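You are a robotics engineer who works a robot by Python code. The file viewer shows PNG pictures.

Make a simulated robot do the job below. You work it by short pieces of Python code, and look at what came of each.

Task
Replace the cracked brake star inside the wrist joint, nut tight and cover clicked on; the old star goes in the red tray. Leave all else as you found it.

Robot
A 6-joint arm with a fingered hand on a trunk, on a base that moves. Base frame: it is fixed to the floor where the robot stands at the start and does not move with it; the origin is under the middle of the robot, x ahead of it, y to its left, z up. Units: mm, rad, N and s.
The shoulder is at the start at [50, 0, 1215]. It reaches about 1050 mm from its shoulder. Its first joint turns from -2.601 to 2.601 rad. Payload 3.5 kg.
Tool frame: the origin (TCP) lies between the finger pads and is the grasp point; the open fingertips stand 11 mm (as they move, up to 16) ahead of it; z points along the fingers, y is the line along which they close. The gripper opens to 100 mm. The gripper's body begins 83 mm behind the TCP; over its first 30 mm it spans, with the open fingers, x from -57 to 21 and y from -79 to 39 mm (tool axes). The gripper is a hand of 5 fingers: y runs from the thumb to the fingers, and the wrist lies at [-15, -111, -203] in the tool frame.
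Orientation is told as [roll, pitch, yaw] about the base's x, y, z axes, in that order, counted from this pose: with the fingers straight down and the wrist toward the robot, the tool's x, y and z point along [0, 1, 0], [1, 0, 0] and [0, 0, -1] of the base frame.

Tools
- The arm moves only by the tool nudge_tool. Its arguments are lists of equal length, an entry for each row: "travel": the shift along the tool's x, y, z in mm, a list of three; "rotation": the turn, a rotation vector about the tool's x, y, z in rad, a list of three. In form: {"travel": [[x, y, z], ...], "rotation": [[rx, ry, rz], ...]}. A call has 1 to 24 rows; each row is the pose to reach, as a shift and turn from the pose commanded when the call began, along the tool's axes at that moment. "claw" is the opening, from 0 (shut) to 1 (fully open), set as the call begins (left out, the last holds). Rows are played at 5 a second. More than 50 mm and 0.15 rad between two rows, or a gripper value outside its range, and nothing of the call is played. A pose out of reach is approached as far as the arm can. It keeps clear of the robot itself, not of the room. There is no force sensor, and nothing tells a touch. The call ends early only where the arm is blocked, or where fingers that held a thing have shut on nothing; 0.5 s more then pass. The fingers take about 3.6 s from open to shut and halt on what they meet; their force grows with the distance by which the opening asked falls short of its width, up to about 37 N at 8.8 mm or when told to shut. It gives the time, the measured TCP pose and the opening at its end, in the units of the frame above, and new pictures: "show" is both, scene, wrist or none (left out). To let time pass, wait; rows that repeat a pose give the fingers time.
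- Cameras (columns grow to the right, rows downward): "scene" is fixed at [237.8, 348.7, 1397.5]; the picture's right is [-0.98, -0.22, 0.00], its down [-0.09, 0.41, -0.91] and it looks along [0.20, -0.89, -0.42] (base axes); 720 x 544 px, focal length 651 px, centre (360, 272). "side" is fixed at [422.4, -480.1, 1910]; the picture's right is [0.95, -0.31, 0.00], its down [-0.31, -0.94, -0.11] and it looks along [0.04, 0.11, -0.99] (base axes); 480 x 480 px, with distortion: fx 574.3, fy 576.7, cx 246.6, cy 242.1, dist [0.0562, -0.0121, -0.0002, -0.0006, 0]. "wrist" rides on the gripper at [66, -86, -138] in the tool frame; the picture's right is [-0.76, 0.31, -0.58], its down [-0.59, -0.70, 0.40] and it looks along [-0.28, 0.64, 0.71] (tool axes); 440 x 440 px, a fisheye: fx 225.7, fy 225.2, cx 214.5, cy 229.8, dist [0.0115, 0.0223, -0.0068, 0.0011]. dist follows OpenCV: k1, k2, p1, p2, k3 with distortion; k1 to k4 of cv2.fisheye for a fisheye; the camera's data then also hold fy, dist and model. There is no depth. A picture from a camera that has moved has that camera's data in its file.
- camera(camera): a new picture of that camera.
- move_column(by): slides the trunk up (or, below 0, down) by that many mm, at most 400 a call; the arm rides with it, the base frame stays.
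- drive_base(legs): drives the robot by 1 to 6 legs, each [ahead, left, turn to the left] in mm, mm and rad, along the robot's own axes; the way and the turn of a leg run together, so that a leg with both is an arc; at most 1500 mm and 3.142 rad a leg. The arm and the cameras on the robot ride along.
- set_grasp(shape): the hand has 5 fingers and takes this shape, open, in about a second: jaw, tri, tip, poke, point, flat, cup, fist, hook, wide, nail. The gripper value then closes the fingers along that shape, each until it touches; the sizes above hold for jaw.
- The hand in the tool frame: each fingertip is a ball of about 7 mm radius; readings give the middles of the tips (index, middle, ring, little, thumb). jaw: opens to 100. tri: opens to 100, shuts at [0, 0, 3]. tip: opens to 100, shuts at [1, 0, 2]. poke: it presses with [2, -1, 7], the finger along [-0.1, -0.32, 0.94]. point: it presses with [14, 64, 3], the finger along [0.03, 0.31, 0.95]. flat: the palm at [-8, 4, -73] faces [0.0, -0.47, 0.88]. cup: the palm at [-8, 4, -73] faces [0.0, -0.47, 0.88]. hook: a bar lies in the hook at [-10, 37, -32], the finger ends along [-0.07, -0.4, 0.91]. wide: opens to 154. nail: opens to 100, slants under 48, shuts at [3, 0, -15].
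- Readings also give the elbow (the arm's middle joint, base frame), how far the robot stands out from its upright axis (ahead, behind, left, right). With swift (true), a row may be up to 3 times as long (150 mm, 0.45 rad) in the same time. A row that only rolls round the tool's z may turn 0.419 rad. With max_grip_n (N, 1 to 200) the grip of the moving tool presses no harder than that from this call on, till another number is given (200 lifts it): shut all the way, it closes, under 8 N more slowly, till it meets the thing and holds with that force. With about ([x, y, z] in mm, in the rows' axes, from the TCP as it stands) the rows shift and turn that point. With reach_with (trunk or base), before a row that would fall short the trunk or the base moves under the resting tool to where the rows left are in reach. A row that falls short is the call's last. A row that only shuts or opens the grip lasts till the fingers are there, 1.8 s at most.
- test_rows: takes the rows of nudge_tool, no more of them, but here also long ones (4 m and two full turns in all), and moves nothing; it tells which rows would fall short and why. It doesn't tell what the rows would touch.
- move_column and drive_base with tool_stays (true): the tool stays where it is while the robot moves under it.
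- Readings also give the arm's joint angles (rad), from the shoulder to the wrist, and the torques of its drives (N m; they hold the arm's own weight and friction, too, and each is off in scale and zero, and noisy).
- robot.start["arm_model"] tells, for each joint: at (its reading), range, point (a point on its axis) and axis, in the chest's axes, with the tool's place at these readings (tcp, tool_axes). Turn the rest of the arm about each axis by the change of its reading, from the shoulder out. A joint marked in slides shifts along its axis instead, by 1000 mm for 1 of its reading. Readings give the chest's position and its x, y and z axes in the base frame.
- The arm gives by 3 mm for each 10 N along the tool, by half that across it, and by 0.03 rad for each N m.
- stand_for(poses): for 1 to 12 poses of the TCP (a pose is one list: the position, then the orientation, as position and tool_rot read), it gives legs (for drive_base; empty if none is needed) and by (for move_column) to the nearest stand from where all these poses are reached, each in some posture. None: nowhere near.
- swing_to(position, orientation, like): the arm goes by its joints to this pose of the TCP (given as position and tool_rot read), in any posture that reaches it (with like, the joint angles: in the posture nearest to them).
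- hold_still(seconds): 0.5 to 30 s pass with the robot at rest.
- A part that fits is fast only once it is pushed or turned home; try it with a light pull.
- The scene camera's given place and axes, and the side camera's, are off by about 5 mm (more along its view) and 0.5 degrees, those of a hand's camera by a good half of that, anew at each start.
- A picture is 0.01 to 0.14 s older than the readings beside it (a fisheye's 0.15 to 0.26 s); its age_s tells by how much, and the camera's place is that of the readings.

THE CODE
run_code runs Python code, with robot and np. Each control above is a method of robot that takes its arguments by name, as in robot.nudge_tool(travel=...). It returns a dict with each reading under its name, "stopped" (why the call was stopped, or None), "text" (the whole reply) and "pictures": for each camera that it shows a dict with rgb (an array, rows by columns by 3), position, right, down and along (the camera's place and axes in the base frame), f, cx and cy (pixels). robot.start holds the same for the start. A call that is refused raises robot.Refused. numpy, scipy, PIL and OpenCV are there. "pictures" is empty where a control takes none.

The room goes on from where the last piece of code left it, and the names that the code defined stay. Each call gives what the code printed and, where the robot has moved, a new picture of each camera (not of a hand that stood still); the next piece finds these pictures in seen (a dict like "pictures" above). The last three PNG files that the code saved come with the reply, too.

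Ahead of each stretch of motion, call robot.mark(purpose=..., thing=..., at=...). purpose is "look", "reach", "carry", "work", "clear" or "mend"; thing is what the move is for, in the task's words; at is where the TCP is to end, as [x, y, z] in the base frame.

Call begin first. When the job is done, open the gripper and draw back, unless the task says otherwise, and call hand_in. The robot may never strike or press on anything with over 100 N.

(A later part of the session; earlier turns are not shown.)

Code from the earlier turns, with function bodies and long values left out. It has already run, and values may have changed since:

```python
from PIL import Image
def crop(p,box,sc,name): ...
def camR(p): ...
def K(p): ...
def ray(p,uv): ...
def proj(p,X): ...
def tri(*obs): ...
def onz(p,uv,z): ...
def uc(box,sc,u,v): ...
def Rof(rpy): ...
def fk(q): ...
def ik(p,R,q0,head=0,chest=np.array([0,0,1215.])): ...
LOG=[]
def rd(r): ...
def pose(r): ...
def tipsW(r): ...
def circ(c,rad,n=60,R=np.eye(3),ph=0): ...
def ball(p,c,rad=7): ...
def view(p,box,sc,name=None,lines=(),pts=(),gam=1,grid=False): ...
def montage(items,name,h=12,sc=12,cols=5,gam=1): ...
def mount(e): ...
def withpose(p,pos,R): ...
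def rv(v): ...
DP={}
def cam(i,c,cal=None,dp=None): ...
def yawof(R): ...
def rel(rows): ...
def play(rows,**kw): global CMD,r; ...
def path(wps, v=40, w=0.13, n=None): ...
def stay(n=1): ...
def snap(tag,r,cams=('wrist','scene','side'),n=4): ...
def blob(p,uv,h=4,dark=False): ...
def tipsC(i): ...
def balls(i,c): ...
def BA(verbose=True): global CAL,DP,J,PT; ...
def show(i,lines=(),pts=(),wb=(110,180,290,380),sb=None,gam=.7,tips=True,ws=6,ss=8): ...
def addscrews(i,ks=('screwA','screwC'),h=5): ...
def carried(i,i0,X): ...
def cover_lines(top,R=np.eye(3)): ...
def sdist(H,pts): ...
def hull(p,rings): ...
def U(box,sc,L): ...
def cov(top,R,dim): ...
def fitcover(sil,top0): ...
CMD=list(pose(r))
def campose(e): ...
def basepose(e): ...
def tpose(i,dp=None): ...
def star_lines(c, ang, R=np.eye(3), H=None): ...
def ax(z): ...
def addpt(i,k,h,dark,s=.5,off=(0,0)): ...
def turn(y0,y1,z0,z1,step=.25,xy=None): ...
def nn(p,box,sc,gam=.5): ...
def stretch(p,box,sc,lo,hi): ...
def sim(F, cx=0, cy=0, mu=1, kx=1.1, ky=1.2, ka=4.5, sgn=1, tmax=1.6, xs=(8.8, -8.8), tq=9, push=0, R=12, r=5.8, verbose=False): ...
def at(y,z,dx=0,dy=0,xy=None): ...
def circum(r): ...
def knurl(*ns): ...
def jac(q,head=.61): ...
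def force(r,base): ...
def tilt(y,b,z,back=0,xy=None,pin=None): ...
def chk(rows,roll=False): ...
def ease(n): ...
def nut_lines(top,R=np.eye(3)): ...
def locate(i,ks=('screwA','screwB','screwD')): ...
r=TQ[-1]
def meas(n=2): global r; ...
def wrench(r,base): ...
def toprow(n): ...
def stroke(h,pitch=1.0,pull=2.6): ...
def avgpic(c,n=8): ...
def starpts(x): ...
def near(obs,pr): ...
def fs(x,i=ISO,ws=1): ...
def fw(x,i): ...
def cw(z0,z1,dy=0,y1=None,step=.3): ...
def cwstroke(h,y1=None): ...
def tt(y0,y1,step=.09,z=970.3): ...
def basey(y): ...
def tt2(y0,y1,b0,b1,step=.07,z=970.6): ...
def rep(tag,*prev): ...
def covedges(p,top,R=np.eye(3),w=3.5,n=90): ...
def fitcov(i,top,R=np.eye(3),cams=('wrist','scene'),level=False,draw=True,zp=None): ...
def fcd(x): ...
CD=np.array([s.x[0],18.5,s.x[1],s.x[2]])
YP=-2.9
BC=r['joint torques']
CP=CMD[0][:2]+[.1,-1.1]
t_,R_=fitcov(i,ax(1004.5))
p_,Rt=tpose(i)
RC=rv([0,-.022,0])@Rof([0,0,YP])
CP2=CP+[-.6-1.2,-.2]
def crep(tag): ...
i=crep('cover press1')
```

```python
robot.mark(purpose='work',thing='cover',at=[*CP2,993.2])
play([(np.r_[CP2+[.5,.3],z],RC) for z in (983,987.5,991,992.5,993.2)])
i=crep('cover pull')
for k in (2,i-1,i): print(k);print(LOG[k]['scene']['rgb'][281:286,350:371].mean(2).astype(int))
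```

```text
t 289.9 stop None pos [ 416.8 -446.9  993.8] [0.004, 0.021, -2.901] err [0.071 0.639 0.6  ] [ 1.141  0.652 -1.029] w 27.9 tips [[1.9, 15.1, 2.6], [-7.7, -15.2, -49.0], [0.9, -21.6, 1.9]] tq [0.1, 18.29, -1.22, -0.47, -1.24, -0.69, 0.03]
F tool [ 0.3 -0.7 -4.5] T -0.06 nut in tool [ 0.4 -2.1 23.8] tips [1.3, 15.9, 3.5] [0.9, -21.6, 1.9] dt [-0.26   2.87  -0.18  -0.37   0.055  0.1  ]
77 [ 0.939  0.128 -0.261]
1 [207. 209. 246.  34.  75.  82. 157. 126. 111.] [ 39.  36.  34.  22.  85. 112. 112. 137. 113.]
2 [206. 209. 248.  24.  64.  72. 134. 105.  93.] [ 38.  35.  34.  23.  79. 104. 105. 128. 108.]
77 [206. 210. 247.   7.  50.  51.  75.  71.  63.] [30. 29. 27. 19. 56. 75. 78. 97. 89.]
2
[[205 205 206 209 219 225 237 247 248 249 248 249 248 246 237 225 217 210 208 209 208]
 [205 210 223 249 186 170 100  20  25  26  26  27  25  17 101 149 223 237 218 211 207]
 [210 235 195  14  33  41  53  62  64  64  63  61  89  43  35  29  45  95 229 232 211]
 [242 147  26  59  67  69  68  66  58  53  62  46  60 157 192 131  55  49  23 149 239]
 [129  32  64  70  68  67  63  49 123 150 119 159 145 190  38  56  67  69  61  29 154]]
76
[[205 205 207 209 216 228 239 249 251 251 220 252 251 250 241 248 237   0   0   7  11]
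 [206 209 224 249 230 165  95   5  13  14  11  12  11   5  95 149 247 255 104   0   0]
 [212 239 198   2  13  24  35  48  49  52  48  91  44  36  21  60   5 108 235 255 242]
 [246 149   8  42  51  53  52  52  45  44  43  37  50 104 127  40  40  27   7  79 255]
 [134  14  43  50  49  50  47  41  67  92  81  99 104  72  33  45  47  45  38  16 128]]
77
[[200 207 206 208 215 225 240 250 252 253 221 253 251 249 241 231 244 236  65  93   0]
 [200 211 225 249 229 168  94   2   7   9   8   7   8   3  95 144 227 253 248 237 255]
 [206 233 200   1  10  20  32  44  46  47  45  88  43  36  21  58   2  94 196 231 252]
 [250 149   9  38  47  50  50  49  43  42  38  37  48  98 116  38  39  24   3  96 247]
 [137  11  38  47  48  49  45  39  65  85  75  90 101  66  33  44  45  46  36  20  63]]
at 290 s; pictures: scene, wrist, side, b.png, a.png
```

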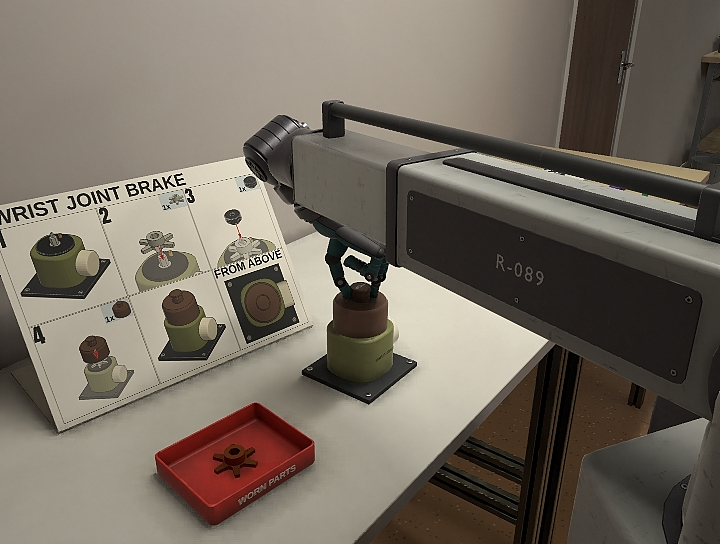

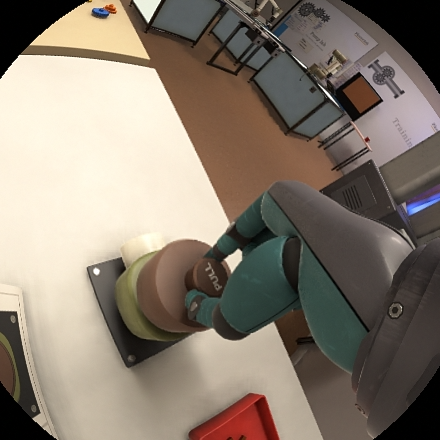

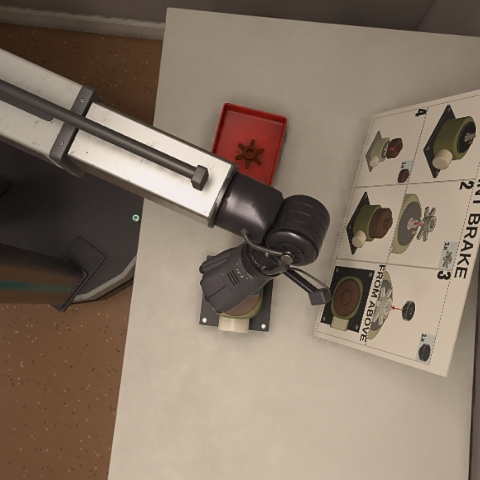

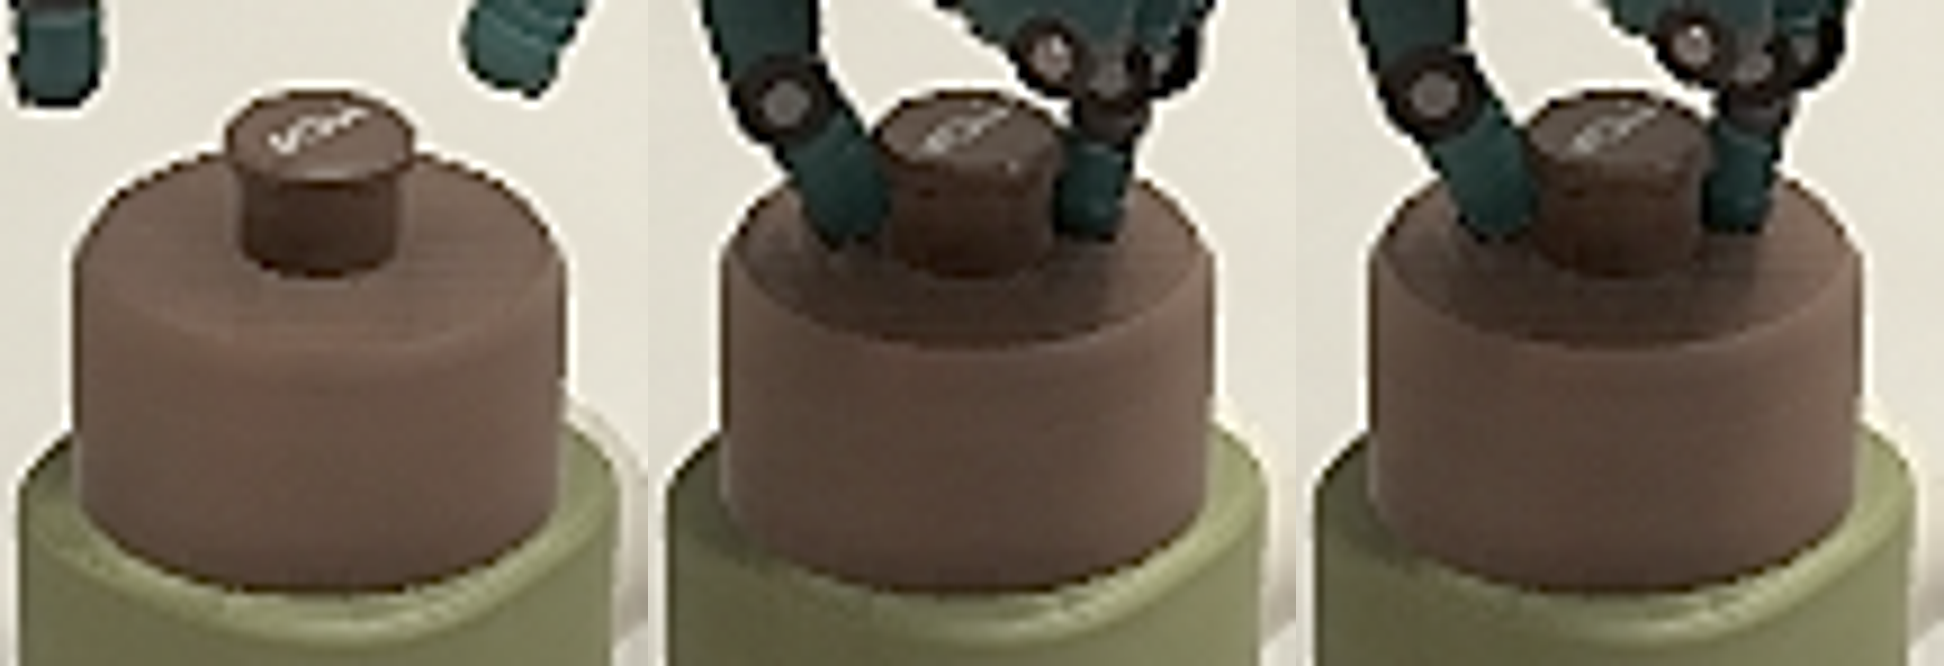

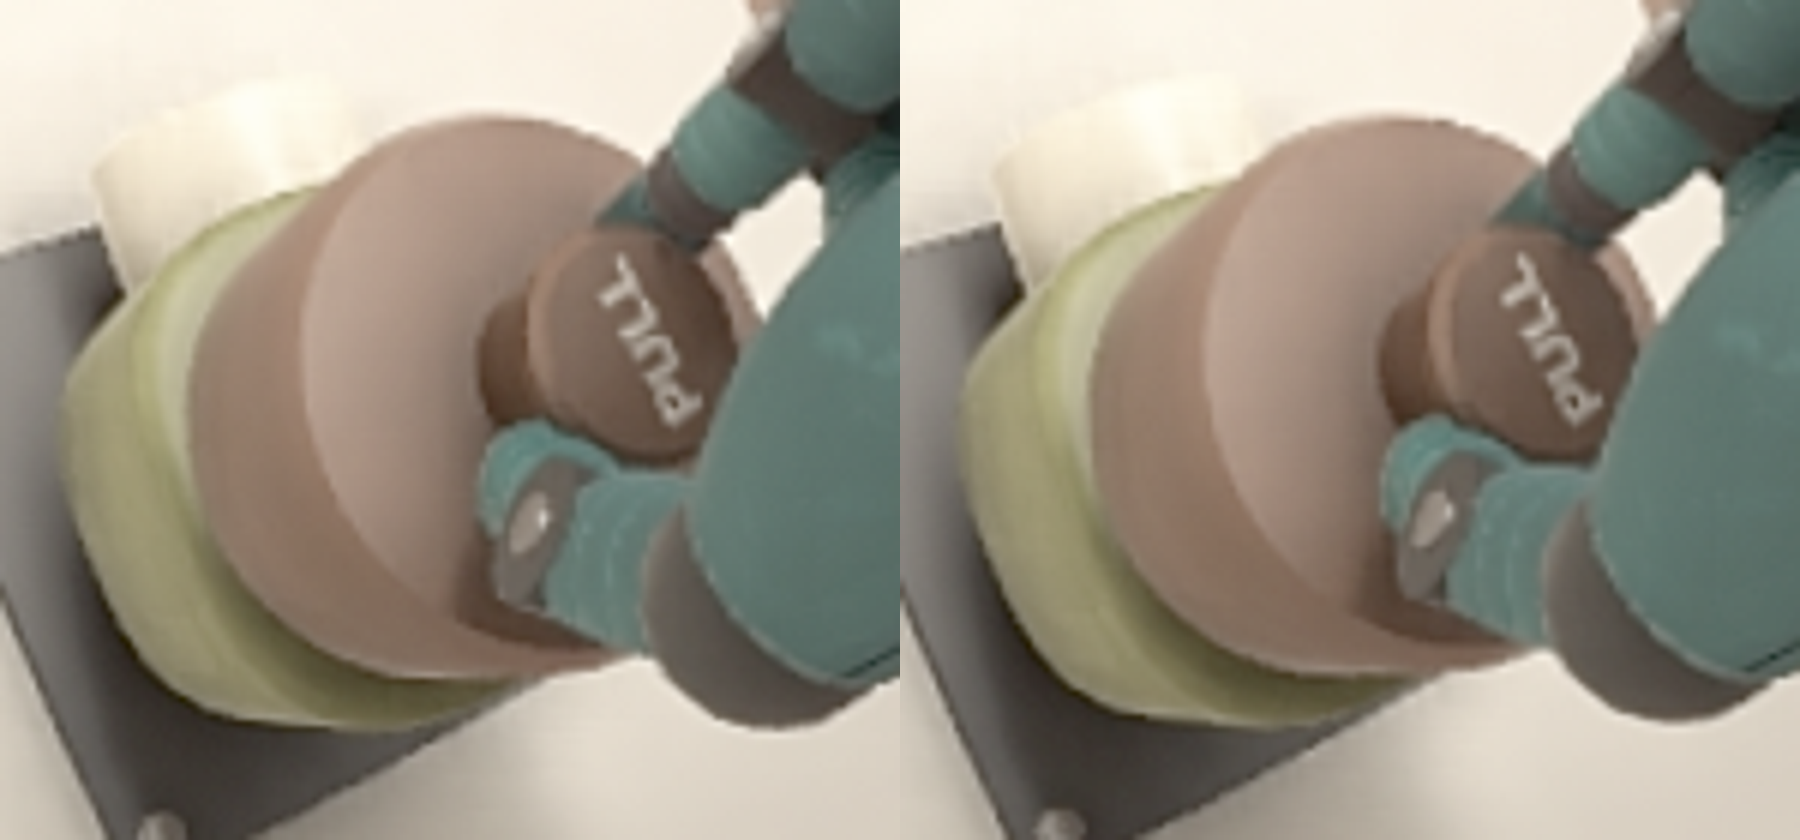

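```python
robot.mark(purpose='clear',thing='cover',at=[350,-440,1120])
play(stay(1),claw=.5)
c0=CMD[0]
rows=path([[c0[0],c0[1],1035,YP],[400,-445,1090,YP],[350,-440,1120,YP]],v=30)
chk(rows);play(rows,claw=1.0,max_grip_n=200)
meas(1);snap('end',r);i=len(LOG)-1
for k in (2,i): print(k);print(LOG[k]['scene']['rgb'][281:286,350:371].mean(2).astype(int))
Image.fromarray(np.hstack([LOG[k]['scene']['rgb'] for k in (1,i)])).save('a.png')
Image.fromarray(np.hstack([LOG[k]['side']['rgb'] for k in (1,i)])).save('b.png')
Image.fromarray(np.hstack([view(cam(k,'scene'),(295,270,425,410),6,None,gam=.7) for k in (1,i)])).save('c.png')
```

```text
t 292.7 stop None pos [ 418.8 -446.6  994.1] [0.004, 0.021, -2.901] err [2.071 0.939 0.9  ] [ 1.141  0.652 -1.029] w 56.0 tips [[0.2, 31.3, 3.7], [-9.4, -12.4, -32.0], [0.8, -32.8, 3.2]] tq [0.02, 16.05, -1.41, -0.24, -0.66, -0.39, -0.02]
Traceback (most recent call last):
  File "code104", line 5, in <module>
    chk(rows);play(rows,claw=1.0,max_grip_n=200)
    ~~~^^^^^^
  File "code36", line 6, in chk
    t=robot.test_rows(**rel(rows))['text'];assert t.startswith('every'),t
                                                  ~~~~~~~~~~~~^^^^^^^^^
AssertionError: would fall short: row 6, 7 (row 6: joint 5 at its end (1 is at the shoulder); short by 10.0 mm and 0.017 rad; no clear posture reaches the last pose from here; it does with the base 100.0 mm ahead and 0.0 to the left; it does with the tool turned by [0.07, -0.262, 0.0] rad about the base axes; with reach_with the robot looks for a place from which the rows are in reach)
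fingertips at the last pose, as now bent (base frame): [[321.0, -447.0, 1115.0], [360.0, -428.0, 1151.0], [361.0, -413.0, 1160.0], [359.0, -403.0, 1168.0], [383.0, -431.0, 1116.0]]
at 293 s; pictures: scene, wrist, side
```

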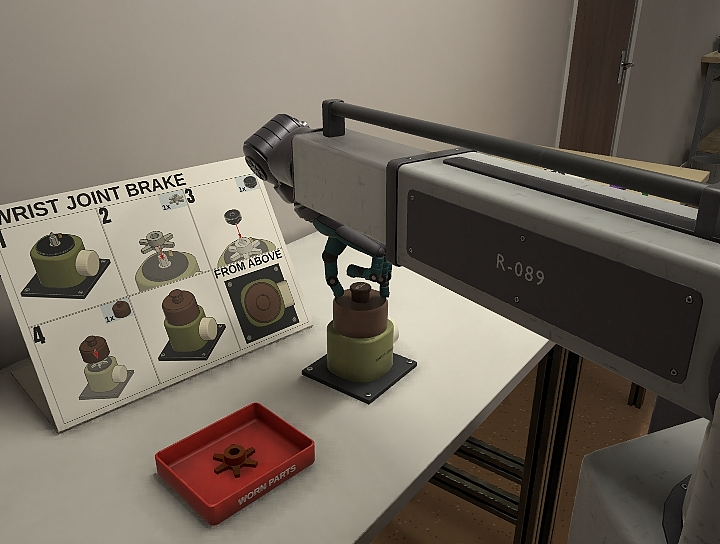

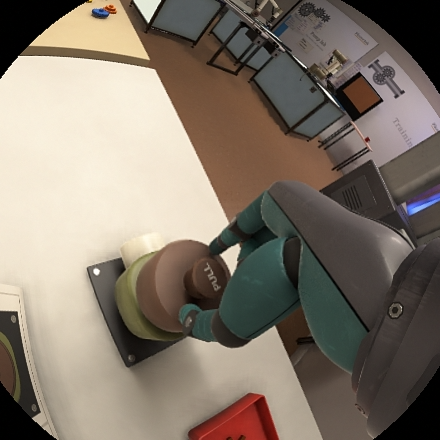

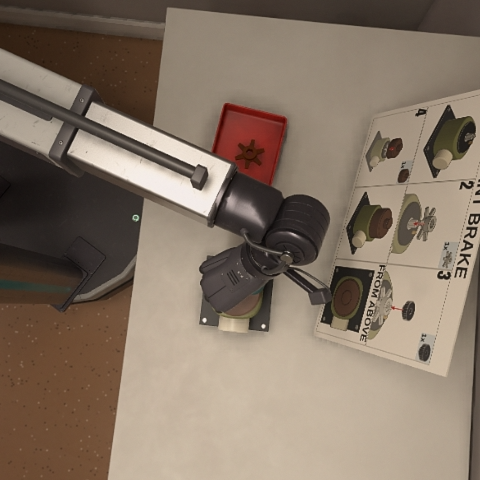

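```python
for end in ([360,-480,1115,-2.2],[380,-490,1110,-2.0],[400,-480,1100,-1.6]):
    rows=path([[c0[0],c0[1],1035,YP+.05],end],v=30)
    try: chk(rows);break
    except AssertionError as e: print(end,str(e)[:100])
else: raise SystemExit
robot.mark(purpose='clear',thing='cover',at=end[:3])
play(rows,claw=1.0)
meas(1);snap('end',r);i=len(LOG)-1
for k in (2,i): print(k);print(LOG[k]['scene']['rgb'][281:286,350:371].mean(2).astype(int))
Image.fromarray(np.hstack([LOG[k]['scene']['rgb'] for k in (1,i)])).save('a.png')
Image.fromarray(np.hstack([LOG[k]['side']['rgb'] for k in (1,i)])).save('b.png')
Image.fromarray(np.hstack([view(cam(k,'scene'),(295,270,425,410),6,None,gam=.7) for k in (1,i)])).save('c.png')
```

```text
[360, -480, 1115, -2.2] 0.16272862904833785
[380, -490, 1110, -2.0] 0.16496672810582588
[400, -480, 1100, -1.6] 0.15107856759037208
Traceback (most recent call last):
  File "code105", line 5, in <module>
    else: raise SystemExit
          ^^^^^^^^^^^^^^^^
SystemExit
at 293 s; pictures: none, as the robot has not moved
```

```python
for end in ([360,-480,1115,-2.2],[380,-490,1110,-2.0],[400,-480,1100,-1.6]):
    rows=path([[c0[0],c0[1],1035,YP+.05],end],v=26,w=.09)
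    try: chk(rows);break
    except AssertionError as e: print(end,str(e)[:100])
else: raise RuntimeError('no path')
robot.mark(purpose='clear',thing='cover',at=end[:3])
play(rows,claw=1.0)
meas(1);snap('end',r);i=len(LOG)-1
for k in (2,i): print(k);print(LOG[k]['scene']['rgb'][281:286,350:371].mean(2).astype(int))
Image.fromarray(np.hstack([LOG[k]['scene']['rgb'] for k in (1,i)])).save('a.png')
Image.fromarray(np.hstack([LOG[k]['side']['rgb'] for k in (1,i)])).save('b.png')
Image.fromarray(np.hstack([view(cam(k,'scene'),(295,270,425,410),6,None,gam=.7) for k in (1,i)])).save('c.png')
```

```text
t 295.9 stop None pos [ 360.9 -480.8 1112.6] [-0.001, 0.0, -2.202] err [ 0.9 -0.8 -2.4] [ 0.589  0.808 -2.   ] w 99.4 tips [[-0.3, 54.8, -0.9], [-9.4, -12.4, -32.0], [0.1, -57.9, 2.9]] tq [-0.49, 13.58, -0.98, 4.8, -0.73, 0.33, 0.05]
2
[[205 205 206 209 219 225 237 247 248 249 248 249 248 246 237 225 217 210 208 209 208]
 [205 210 223 249 186 170 100  20  25  26  26  27  25  17 101 149 223 237 218 211 207]
 [210 235 195  14  33  41  53  62  64  64  63  61  89  43  35  29  45  95 229 232 211]
 [242 147  26  59  67  69  68  66  58  53  62  46  60 157 192 131  55  49  23 149 239]
 [129  32  64  70  68  67  63  49 123 150 119 159 145 190  38  56  67  69  61  29 154]]
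78
[[205 206 207 207 214 224 236 246 249 250 217 250 249 248 238 226 216 210 208 207 208]
 [206 210 224 245 225 165 101  21  28  28  26  25  23  18  98 142 224 240 217 209 206]
 [211 235 196  20  32  41  51  65  65  64  60 130  54  47  30 109  18  94 231 237 214]
 [241 147  33  54  64  65  67  65  60  55  52  43  63 152 192  49  58  47  24  95 246]
 [128  29  57  65  65  64  60  50  99 134 116 143 162 103  44  59  63  65  59  34 154]]
at 296 s; pictures: scene, wrist, side, a.png, b.png, c.png
```

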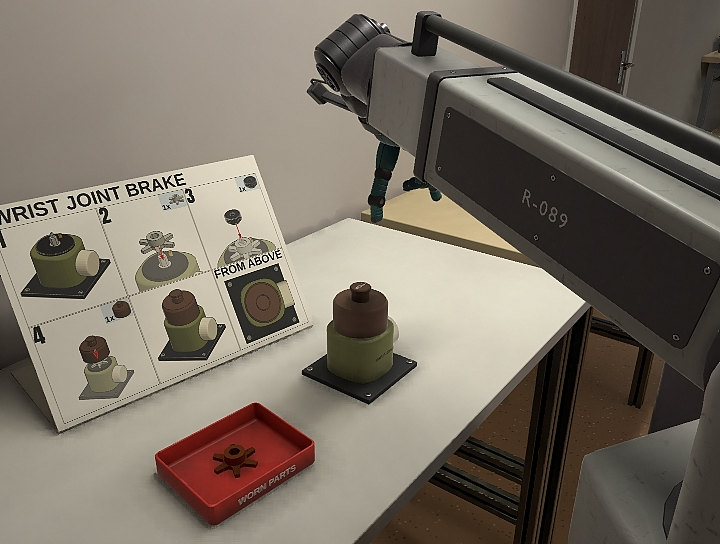

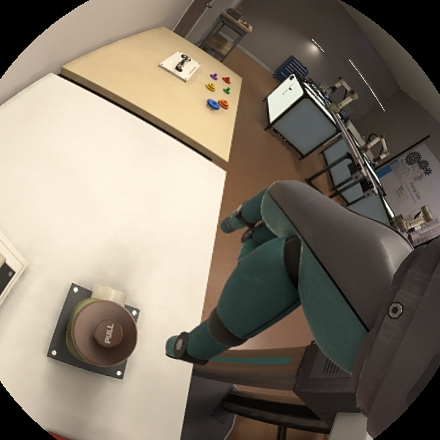

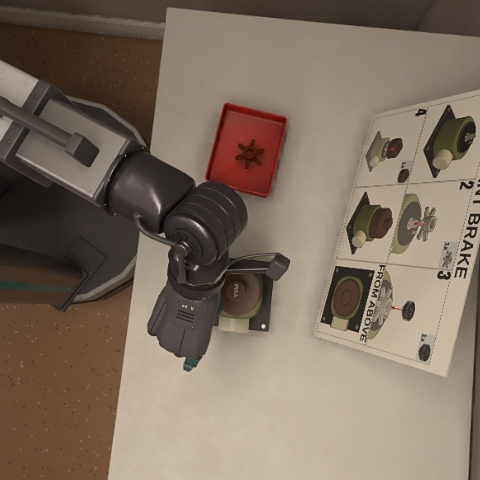

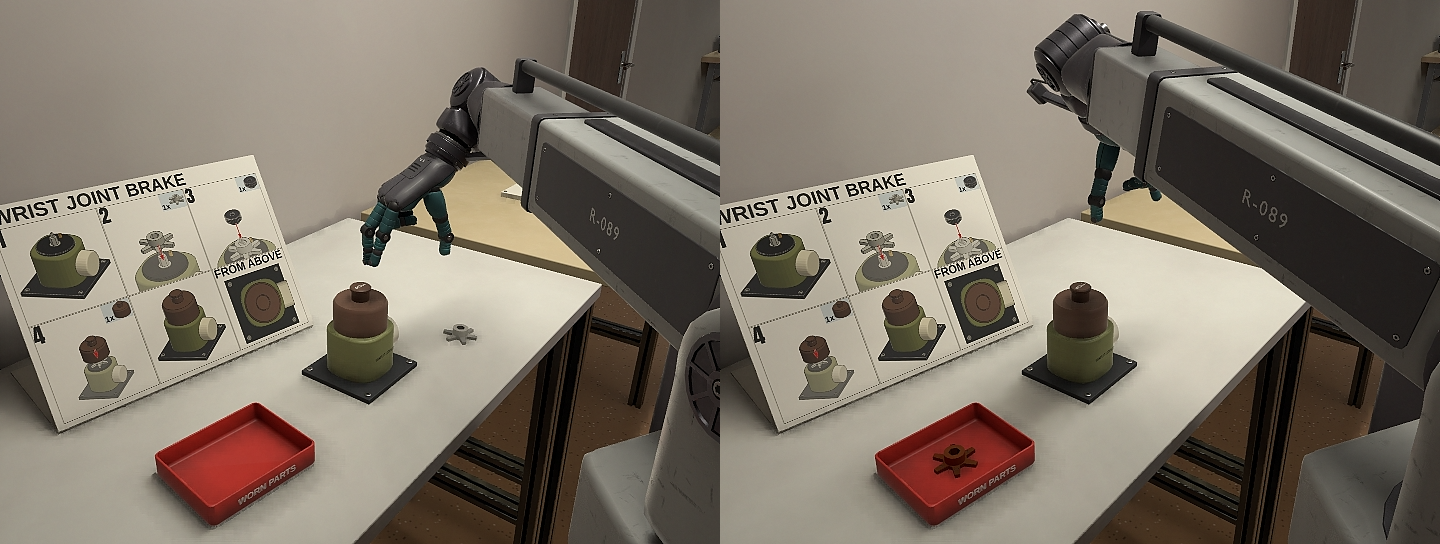

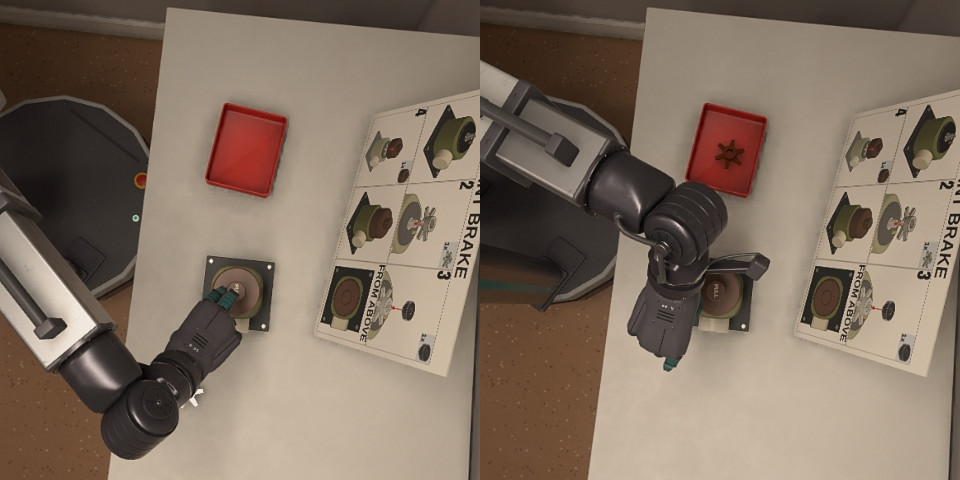

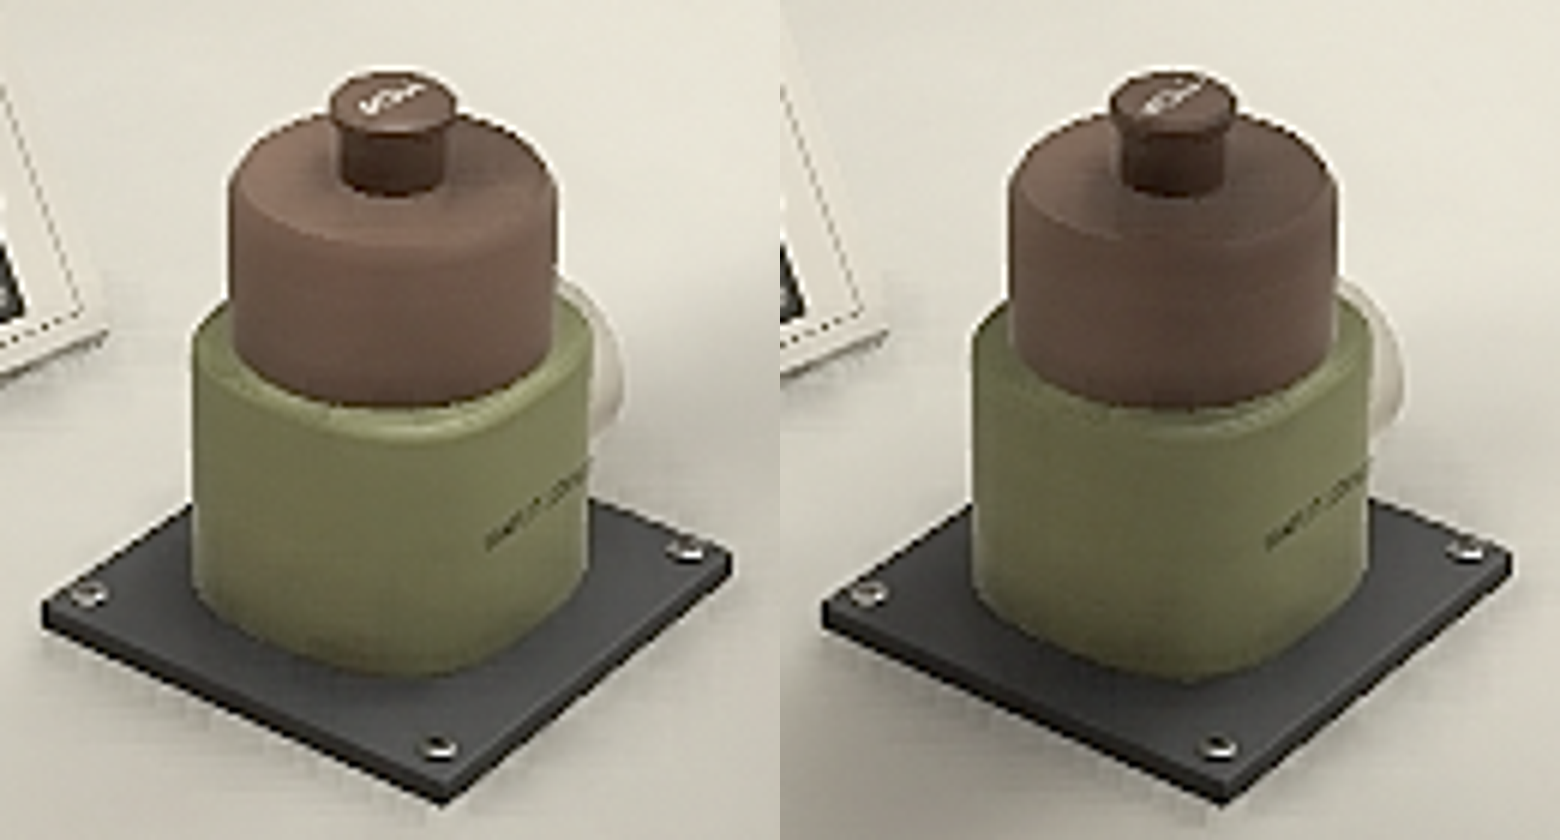

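Request:
hand_in()

```text
Handed in.
```

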